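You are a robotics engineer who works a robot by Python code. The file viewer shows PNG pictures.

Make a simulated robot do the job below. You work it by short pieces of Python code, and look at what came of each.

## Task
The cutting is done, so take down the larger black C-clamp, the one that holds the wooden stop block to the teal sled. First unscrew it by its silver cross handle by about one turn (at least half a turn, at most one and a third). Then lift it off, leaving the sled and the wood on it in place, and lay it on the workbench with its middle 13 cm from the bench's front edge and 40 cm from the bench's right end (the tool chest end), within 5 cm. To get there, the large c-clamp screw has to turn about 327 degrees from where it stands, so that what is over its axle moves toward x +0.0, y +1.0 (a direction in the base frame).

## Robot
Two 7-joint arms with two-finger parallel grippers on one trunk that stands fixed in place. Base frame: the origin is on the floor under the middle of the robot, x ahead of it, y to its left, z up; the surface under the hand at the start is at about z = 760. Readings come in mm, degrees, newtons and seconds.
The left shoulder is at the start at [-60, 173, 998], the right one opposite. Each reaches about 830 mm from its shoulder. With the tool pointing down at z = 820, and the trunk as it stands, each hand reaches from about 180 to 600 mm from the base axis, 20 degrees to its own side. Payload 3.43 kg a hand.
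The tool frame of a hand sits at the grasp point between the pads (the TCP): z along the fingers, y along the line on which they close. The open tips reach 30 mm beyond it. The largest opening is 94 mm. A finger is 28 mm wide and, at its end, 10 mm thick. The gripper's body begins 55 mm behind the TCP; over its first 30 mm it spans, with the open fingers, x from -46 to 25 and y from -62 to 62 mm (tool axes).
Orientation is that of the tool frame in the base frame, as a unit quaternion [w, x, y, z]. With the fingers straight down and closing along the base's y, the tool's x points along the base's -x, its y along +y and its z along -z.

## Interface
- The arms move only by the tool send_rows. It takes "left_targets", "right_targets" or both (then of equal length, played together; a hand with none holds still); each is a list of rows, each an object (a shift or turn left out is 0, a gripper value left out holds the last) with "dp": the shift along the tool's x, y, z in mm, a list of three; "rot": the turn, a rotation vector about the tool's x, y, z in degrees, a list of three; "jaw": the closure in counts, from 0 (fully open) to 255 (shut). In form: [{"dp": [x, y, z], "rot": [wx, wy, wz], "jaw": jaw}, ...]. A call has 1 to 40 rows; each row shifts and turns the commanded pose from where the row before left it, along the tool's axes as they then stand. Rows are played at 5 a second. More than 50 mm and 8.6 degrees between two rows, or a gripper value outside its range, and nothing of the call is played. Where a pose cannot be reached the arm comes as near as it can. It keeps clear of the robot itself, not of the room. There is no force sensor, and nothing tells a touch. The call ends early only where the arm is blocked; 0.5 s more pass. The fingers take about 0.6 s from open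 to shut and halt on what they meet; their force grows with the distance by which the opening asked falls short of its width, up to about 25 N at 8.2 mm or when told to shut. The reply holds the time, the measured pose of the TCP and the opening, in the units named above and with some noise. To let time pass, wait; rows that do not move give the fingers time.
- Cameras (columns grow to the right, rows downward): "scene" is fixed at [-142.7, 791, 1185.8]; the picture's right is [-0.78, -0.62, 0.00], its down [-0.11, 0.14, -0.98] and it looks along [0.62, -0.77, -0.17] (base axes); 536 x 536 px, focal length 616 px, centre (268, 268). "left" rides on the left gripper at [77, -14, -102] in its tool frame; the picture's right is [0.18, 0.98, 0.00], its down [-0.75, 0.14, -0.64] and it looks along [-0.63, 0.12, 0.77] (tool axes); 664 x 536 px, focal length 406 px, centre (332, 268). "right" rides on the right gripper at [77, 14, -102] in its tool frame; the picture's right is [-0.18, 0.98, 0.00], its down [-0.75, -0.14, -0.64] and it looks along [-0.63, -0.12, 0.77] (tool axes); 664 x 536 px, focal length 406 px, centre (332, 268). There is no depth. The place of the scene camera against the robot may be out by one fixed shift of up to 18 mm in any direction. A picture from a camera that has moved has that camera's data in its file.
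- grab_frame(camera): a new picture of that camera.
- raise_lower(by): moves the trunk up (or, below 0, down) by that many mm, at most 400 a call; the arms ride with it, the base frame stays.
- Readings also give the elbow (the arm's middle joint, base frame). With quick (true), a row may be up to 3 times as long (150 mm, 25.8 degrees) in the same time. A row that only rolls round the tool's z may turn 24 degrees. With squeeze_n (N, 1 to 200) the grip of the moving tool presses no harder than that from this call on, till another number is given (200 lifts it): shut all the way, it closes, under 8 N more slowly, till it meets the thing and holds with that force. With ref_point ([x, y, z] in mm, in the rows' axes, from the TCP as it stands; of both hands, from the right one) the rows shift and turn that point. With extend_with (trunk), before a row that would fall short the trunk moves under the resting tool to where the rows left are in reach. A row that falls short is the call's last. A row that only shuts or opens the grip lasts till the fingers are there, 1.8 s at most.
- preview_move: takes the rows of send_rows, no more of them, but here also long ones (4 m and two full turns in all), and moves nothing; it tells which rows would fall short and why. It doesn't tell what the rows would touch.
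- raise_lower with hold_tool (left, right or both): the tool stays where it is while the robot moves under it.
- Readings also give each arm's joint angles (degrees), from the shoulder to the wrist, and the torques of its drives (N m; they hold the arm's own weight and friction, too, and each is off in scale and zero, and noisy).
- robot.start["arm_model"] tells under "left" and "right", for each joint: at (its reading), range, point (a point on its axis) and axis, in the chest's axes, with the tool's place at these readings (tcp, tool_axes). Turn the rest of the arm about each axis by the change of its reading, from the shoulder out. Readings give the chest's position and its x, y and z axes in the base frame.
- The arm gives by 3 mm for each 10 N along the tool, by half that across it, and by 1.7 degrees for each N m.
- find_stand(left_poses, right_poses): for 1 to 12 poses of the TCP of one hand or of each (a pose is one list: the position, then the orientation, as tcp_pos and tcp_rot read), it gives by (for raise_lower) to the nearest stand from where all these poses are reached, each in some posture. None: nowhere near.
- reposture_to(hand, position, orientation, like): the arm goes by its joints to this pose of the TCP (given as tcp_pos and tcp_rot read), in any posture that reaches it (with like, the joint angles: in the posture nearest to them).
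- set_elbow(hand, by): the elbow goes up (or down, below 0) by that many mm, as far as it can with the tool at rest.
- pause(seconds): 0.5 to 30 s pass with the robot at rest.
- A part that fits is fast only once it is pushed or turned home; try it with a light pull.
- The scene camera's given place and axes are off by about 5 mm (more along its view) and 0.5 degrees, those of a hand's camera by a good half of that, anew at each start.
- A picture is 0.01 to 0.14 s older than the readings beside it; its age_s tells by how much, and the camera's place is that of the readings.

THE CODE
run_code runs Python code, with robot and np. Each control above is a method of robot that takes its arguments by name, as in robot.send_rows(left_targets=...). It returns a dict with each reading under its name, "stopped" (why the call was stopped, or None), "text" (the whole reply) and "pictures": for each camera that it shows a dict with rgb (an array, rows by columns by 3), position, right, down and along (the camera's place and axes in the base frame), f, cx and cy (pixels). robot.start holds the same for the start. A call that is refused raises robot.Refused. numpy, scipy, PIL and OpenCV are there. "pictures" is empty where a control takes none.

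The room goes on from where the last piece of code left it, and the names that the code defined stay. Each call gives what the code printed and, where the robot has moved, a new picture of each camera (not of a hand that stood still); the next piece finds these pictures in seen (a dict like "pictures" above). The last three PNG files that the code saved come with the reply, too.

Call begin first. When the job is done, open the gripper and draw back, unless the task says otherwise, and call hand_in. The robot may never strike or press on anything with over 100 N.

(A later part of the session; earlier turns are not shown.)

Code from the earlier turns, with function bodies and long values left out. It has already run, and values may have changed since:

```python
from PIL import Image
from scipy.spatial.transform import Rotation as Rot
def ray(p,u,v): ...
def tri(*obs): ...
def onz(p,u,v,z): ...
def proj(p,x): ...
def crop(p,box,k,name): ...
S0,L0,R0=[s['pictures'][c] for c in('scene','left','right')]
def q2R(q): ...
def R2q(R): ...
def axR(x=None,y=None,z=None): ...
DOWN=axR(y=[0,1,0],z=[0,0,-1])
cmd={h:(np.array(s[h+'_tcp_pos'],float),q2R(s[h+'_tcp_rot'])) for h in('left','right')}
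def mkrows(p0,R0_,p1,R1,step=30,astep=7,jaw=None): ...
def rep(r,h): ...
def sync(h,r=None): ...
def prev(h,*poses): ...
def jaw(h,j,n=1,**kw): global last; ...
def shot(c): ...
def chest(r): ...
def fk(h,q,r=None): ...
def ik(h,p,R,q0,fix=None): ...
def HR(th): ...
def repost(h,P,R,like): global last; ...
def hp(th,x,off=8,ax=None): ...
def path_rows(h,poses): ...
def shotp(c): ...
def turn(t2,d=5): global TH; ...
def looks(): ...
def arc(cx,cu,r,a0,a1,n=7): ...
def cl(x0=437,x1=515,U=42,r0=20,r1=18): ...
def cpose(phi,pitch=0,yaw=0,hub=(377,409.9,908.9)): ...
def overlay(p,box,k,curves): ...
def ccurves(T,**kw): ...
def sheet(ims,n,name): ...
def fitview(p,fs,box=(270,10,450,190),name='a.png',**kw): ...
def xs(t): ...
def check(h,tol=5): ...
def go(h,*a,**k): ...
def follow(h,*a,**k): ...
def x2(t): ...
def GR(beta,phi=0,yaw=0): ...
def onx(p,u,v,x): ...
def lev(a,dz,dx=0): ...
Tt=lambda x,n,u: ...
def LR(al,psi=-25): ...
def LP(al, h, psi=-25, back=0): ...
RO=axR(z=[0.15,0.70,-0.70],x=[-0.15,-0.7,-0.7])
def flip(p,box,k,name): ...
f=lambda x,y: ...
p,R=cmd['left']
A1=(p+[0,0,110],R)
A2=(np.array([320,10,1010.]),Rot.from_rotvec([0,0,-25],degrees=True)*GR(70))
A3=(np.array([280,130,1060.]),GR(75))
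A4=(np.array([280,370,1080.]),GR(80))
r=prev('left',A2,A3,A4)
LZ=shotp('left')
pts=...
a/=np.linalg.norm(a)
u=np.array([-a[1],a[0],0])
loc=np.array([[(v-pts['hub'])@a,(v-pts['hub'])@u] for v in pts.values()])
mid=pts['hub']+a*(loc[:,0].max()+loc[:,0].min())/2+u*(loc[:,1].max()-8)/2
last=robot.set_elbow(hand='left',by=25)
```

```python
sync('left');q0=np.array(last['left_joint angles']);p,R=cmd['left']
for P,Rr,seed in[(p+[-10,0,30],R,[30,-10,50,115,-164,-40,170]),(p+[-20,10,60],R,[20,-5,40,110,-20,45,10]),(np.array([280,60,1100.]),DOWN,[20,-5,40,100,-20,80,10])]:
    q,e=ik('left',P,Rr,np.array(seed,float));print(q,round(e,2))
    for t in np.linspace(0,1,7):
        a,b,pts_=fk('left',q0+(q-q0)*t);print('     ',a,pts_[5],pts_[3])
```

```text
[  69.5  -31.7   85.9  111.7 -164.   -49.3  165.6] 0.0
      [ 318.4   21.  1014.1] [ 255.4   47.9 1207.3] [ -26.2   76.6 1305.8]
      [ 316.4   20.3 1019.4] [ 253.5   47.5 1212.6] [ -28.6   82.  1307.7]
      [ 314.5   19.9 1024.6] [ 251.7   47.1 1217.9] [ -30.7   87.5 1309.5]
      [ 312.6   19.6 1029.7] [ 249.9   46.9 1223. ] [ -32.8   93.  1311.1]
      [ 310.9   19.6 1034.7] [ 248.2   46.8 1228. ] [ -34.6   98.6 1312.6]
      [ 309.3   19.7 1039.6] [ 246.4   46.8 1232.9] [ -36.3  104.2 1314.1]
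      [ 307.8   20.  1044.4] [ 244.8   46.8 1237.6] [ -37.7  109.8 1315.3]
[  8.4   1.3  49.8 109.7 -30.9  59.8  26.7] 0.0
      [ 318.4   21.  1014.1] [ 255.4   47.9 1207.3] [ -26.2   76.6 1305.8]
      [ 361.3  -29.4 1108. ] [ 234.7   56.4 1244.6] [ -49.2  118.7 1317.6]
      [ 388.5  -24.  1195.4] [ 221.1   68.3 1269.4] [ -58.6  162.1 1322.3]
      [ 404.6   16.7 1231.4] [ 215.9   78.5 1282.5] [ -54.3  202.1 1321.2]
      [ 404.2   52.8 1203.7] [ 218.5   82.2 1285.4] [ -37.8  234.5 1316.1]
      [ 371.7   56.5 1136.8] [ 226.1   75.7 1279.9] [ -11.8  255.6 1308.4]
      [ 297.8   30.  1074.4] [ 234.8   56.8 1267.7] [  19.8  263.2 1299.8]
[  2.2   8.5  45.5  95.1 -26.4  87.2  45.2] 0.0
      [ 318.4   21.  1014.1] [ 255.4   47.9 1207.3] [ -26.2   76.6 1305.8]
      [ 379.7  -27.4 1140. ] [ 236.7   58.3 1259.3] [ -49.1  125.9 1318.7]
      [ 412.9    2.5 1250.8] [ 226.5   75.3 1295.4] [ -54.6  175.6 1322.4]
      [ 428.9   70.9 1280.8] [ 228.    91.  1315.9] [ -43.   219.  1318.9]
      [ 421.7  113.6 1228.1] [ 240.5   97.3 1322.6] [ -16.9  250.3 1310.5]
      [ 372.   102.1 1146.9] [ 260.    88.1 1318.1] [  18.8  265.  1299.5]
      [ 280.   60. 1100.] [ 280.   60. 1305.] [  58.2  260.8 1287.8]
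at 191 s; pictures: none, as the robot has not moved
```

```python
P=p+[-10,0,30]
q,e=ik('left',P,R,np.array([70,-32,86,112,-162,-49,164.]),fix={4:-162});print(q,e)
try: repost('left',P,R,q)
except robot.Refused as ex: print('refused',ex)
last=robot.pause(seconds=3);print(last['text'])
SF=shot('scene')
sheet([overlay(S0,(0,300,300,500),3,[]),overlay(SF,(0,300,300,500),3,[])],1,'a.png')
d=np.abs(SF['rgb'].astype(int)-S0['rgb'].astype(int)).max(2)
Image.fromarray(np.clip(d*3,0,255).astype('uint8')).resize((1072,1072)).save('b.png')
crop(shot('left'),(160,0,420,200),4,'c.png')
```

```text
[  69.7  -33.    85.1  111.7 -162.   -49.7  163.8] 5.843852554083171e-06
refused it found no way there; nothing moved
time_s: 193.9
left_tcp_pos: [317.8, 20.0, 1014.4]
left_tcp_rot: [0.166, 0.196, 0.966, -0.034]
left_grip_width: 93.5
left_joint angles: [76.0, -37.4, 87.5, 113.9, -153.2, -46.2, 155.5]
left_joint torques: [-3.41, 3.83, -1.95, -5.06, 0.04, 0.4, 0.05]
left_elbow: [-28.0, 76.2, 1306.3]
right_tcp_pos: [317.8, -260.0, 1021.6]
right_tcp_rot: [0.304, -0.578, 0.718, 0.242]
right_grip_width: 94.1
right_joint angles: [-17.9, 3.6, -44.0, 101.6, 33.3, 75.6, -118.6]
right_joint torques: [-2.47, -6.62, 2.31, -5.17, 0.74, 0.33, -0.02]
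right_elbow: [34.2, -292.1, 1284.3]
trunk travel left (down, up): [-275.0, 60.0]
chest position: [-88.9, 0.5, 1002.5]
chest axes: [[0.9891, 0.0, -0.1469], [0.0, 1.0, 0.0], [0.1469, 0.0, 0.9891]]
at 194 s; pictures: scene, a.png, b.png, c.png
```

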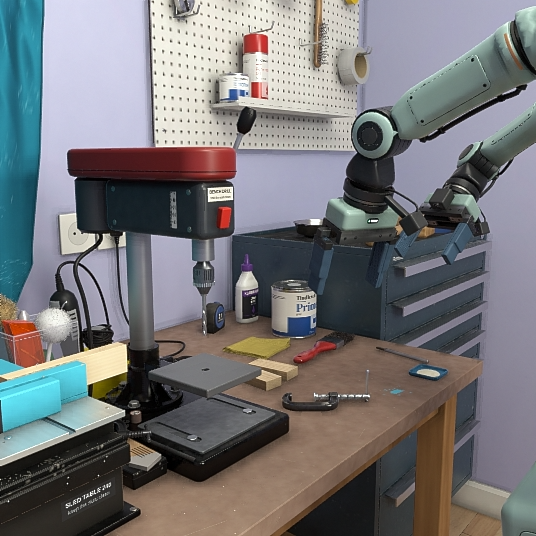

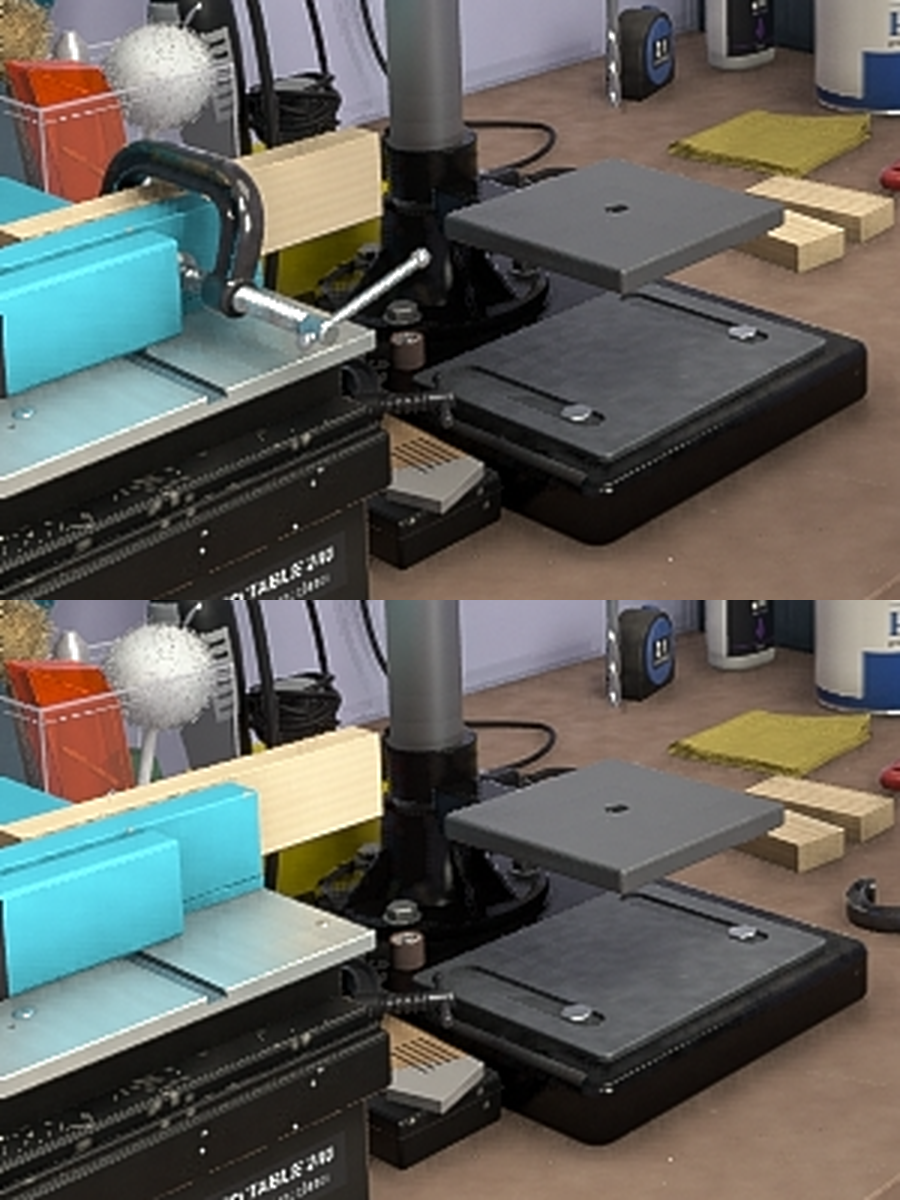

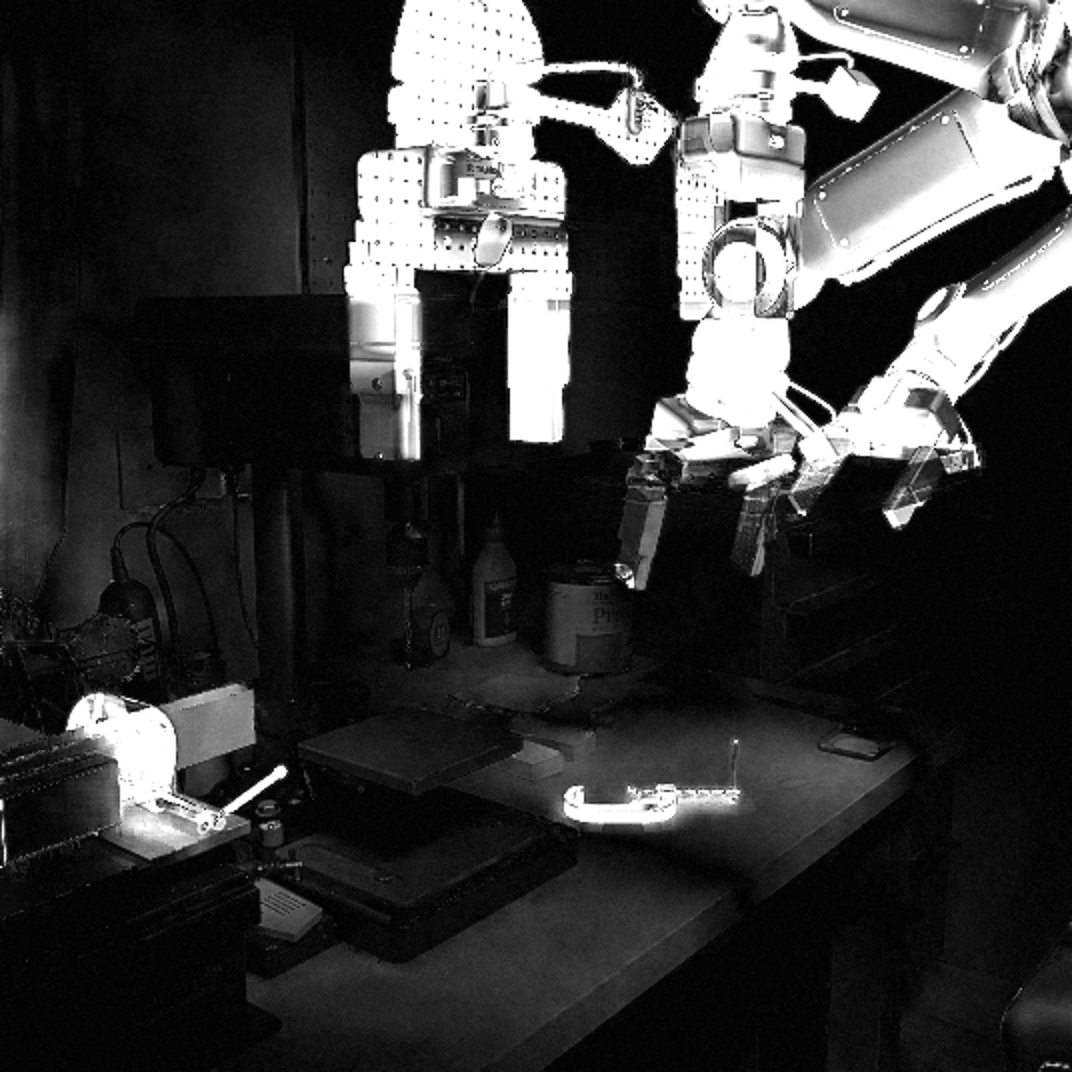

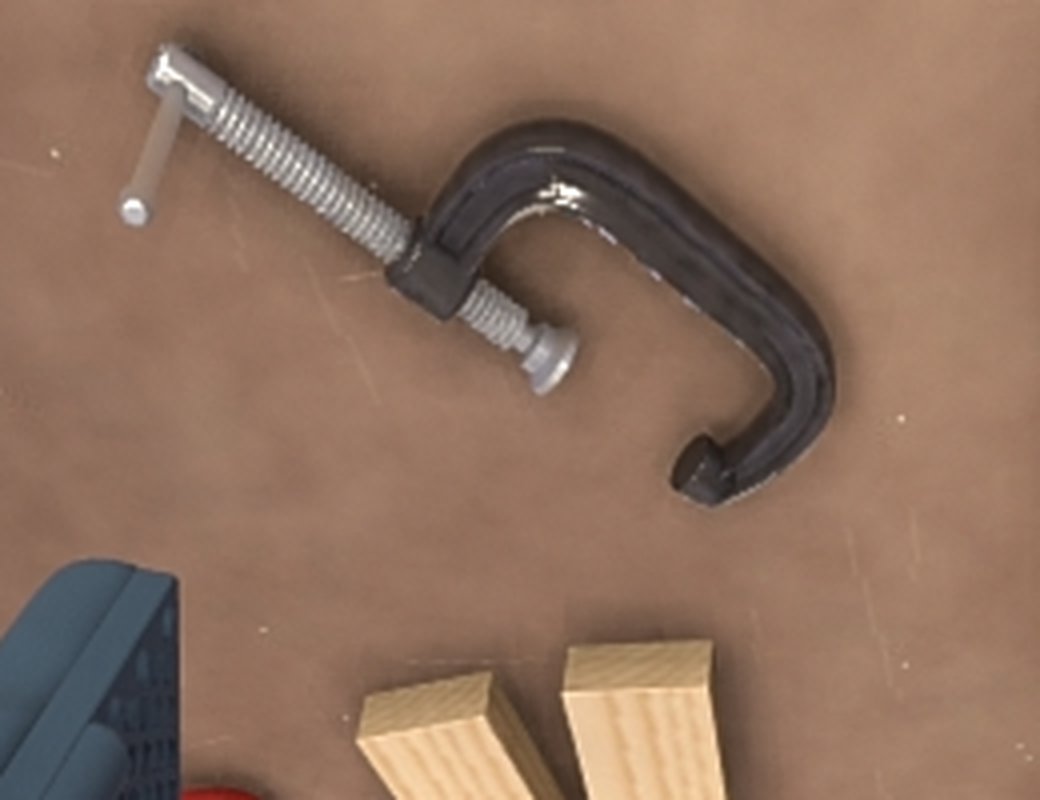

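```python
Bk=(np.array([340,-5,1005.]),Rot.from_rotvec([0,0,-25],degrees=True)*GR(66))
r=prev('left',Bk)
if 'short' not in r['text']:
    try: go('left',*Bk,step=6,astep=2)
    except RuntimeError as ex: print(ex)
```

```text
every row is in reach
left t 195.6 pos [ 339.4   -4.2 1004.7] err [-0.6  0.8 -0.3] aerr [-0.1  0.  -0.2] w 93.5 stop None
   j [80.9, -37.3, 94.6, 112.6, -150.0, -39.6, 153.4] tq [-4.01, 5.21, -2.27, -4.76, 0.1, 0.56, 0.01] elb [-12.9, 70.8, 1303.8]
at 196 s; pictures: scene, left
```

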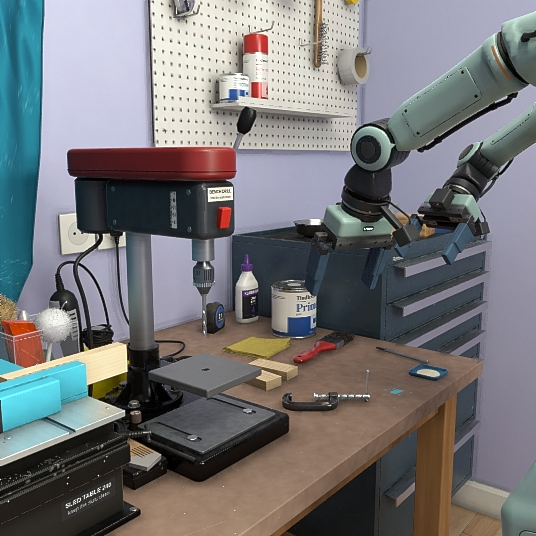

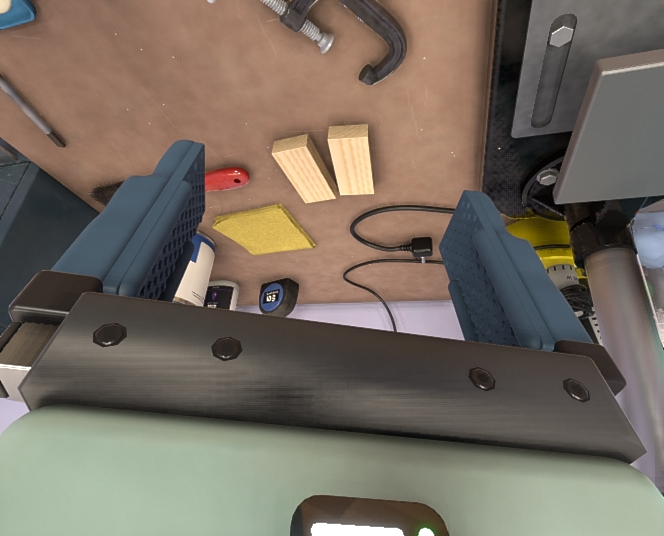

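Request:
hand_in()

```text
Handed in.
```

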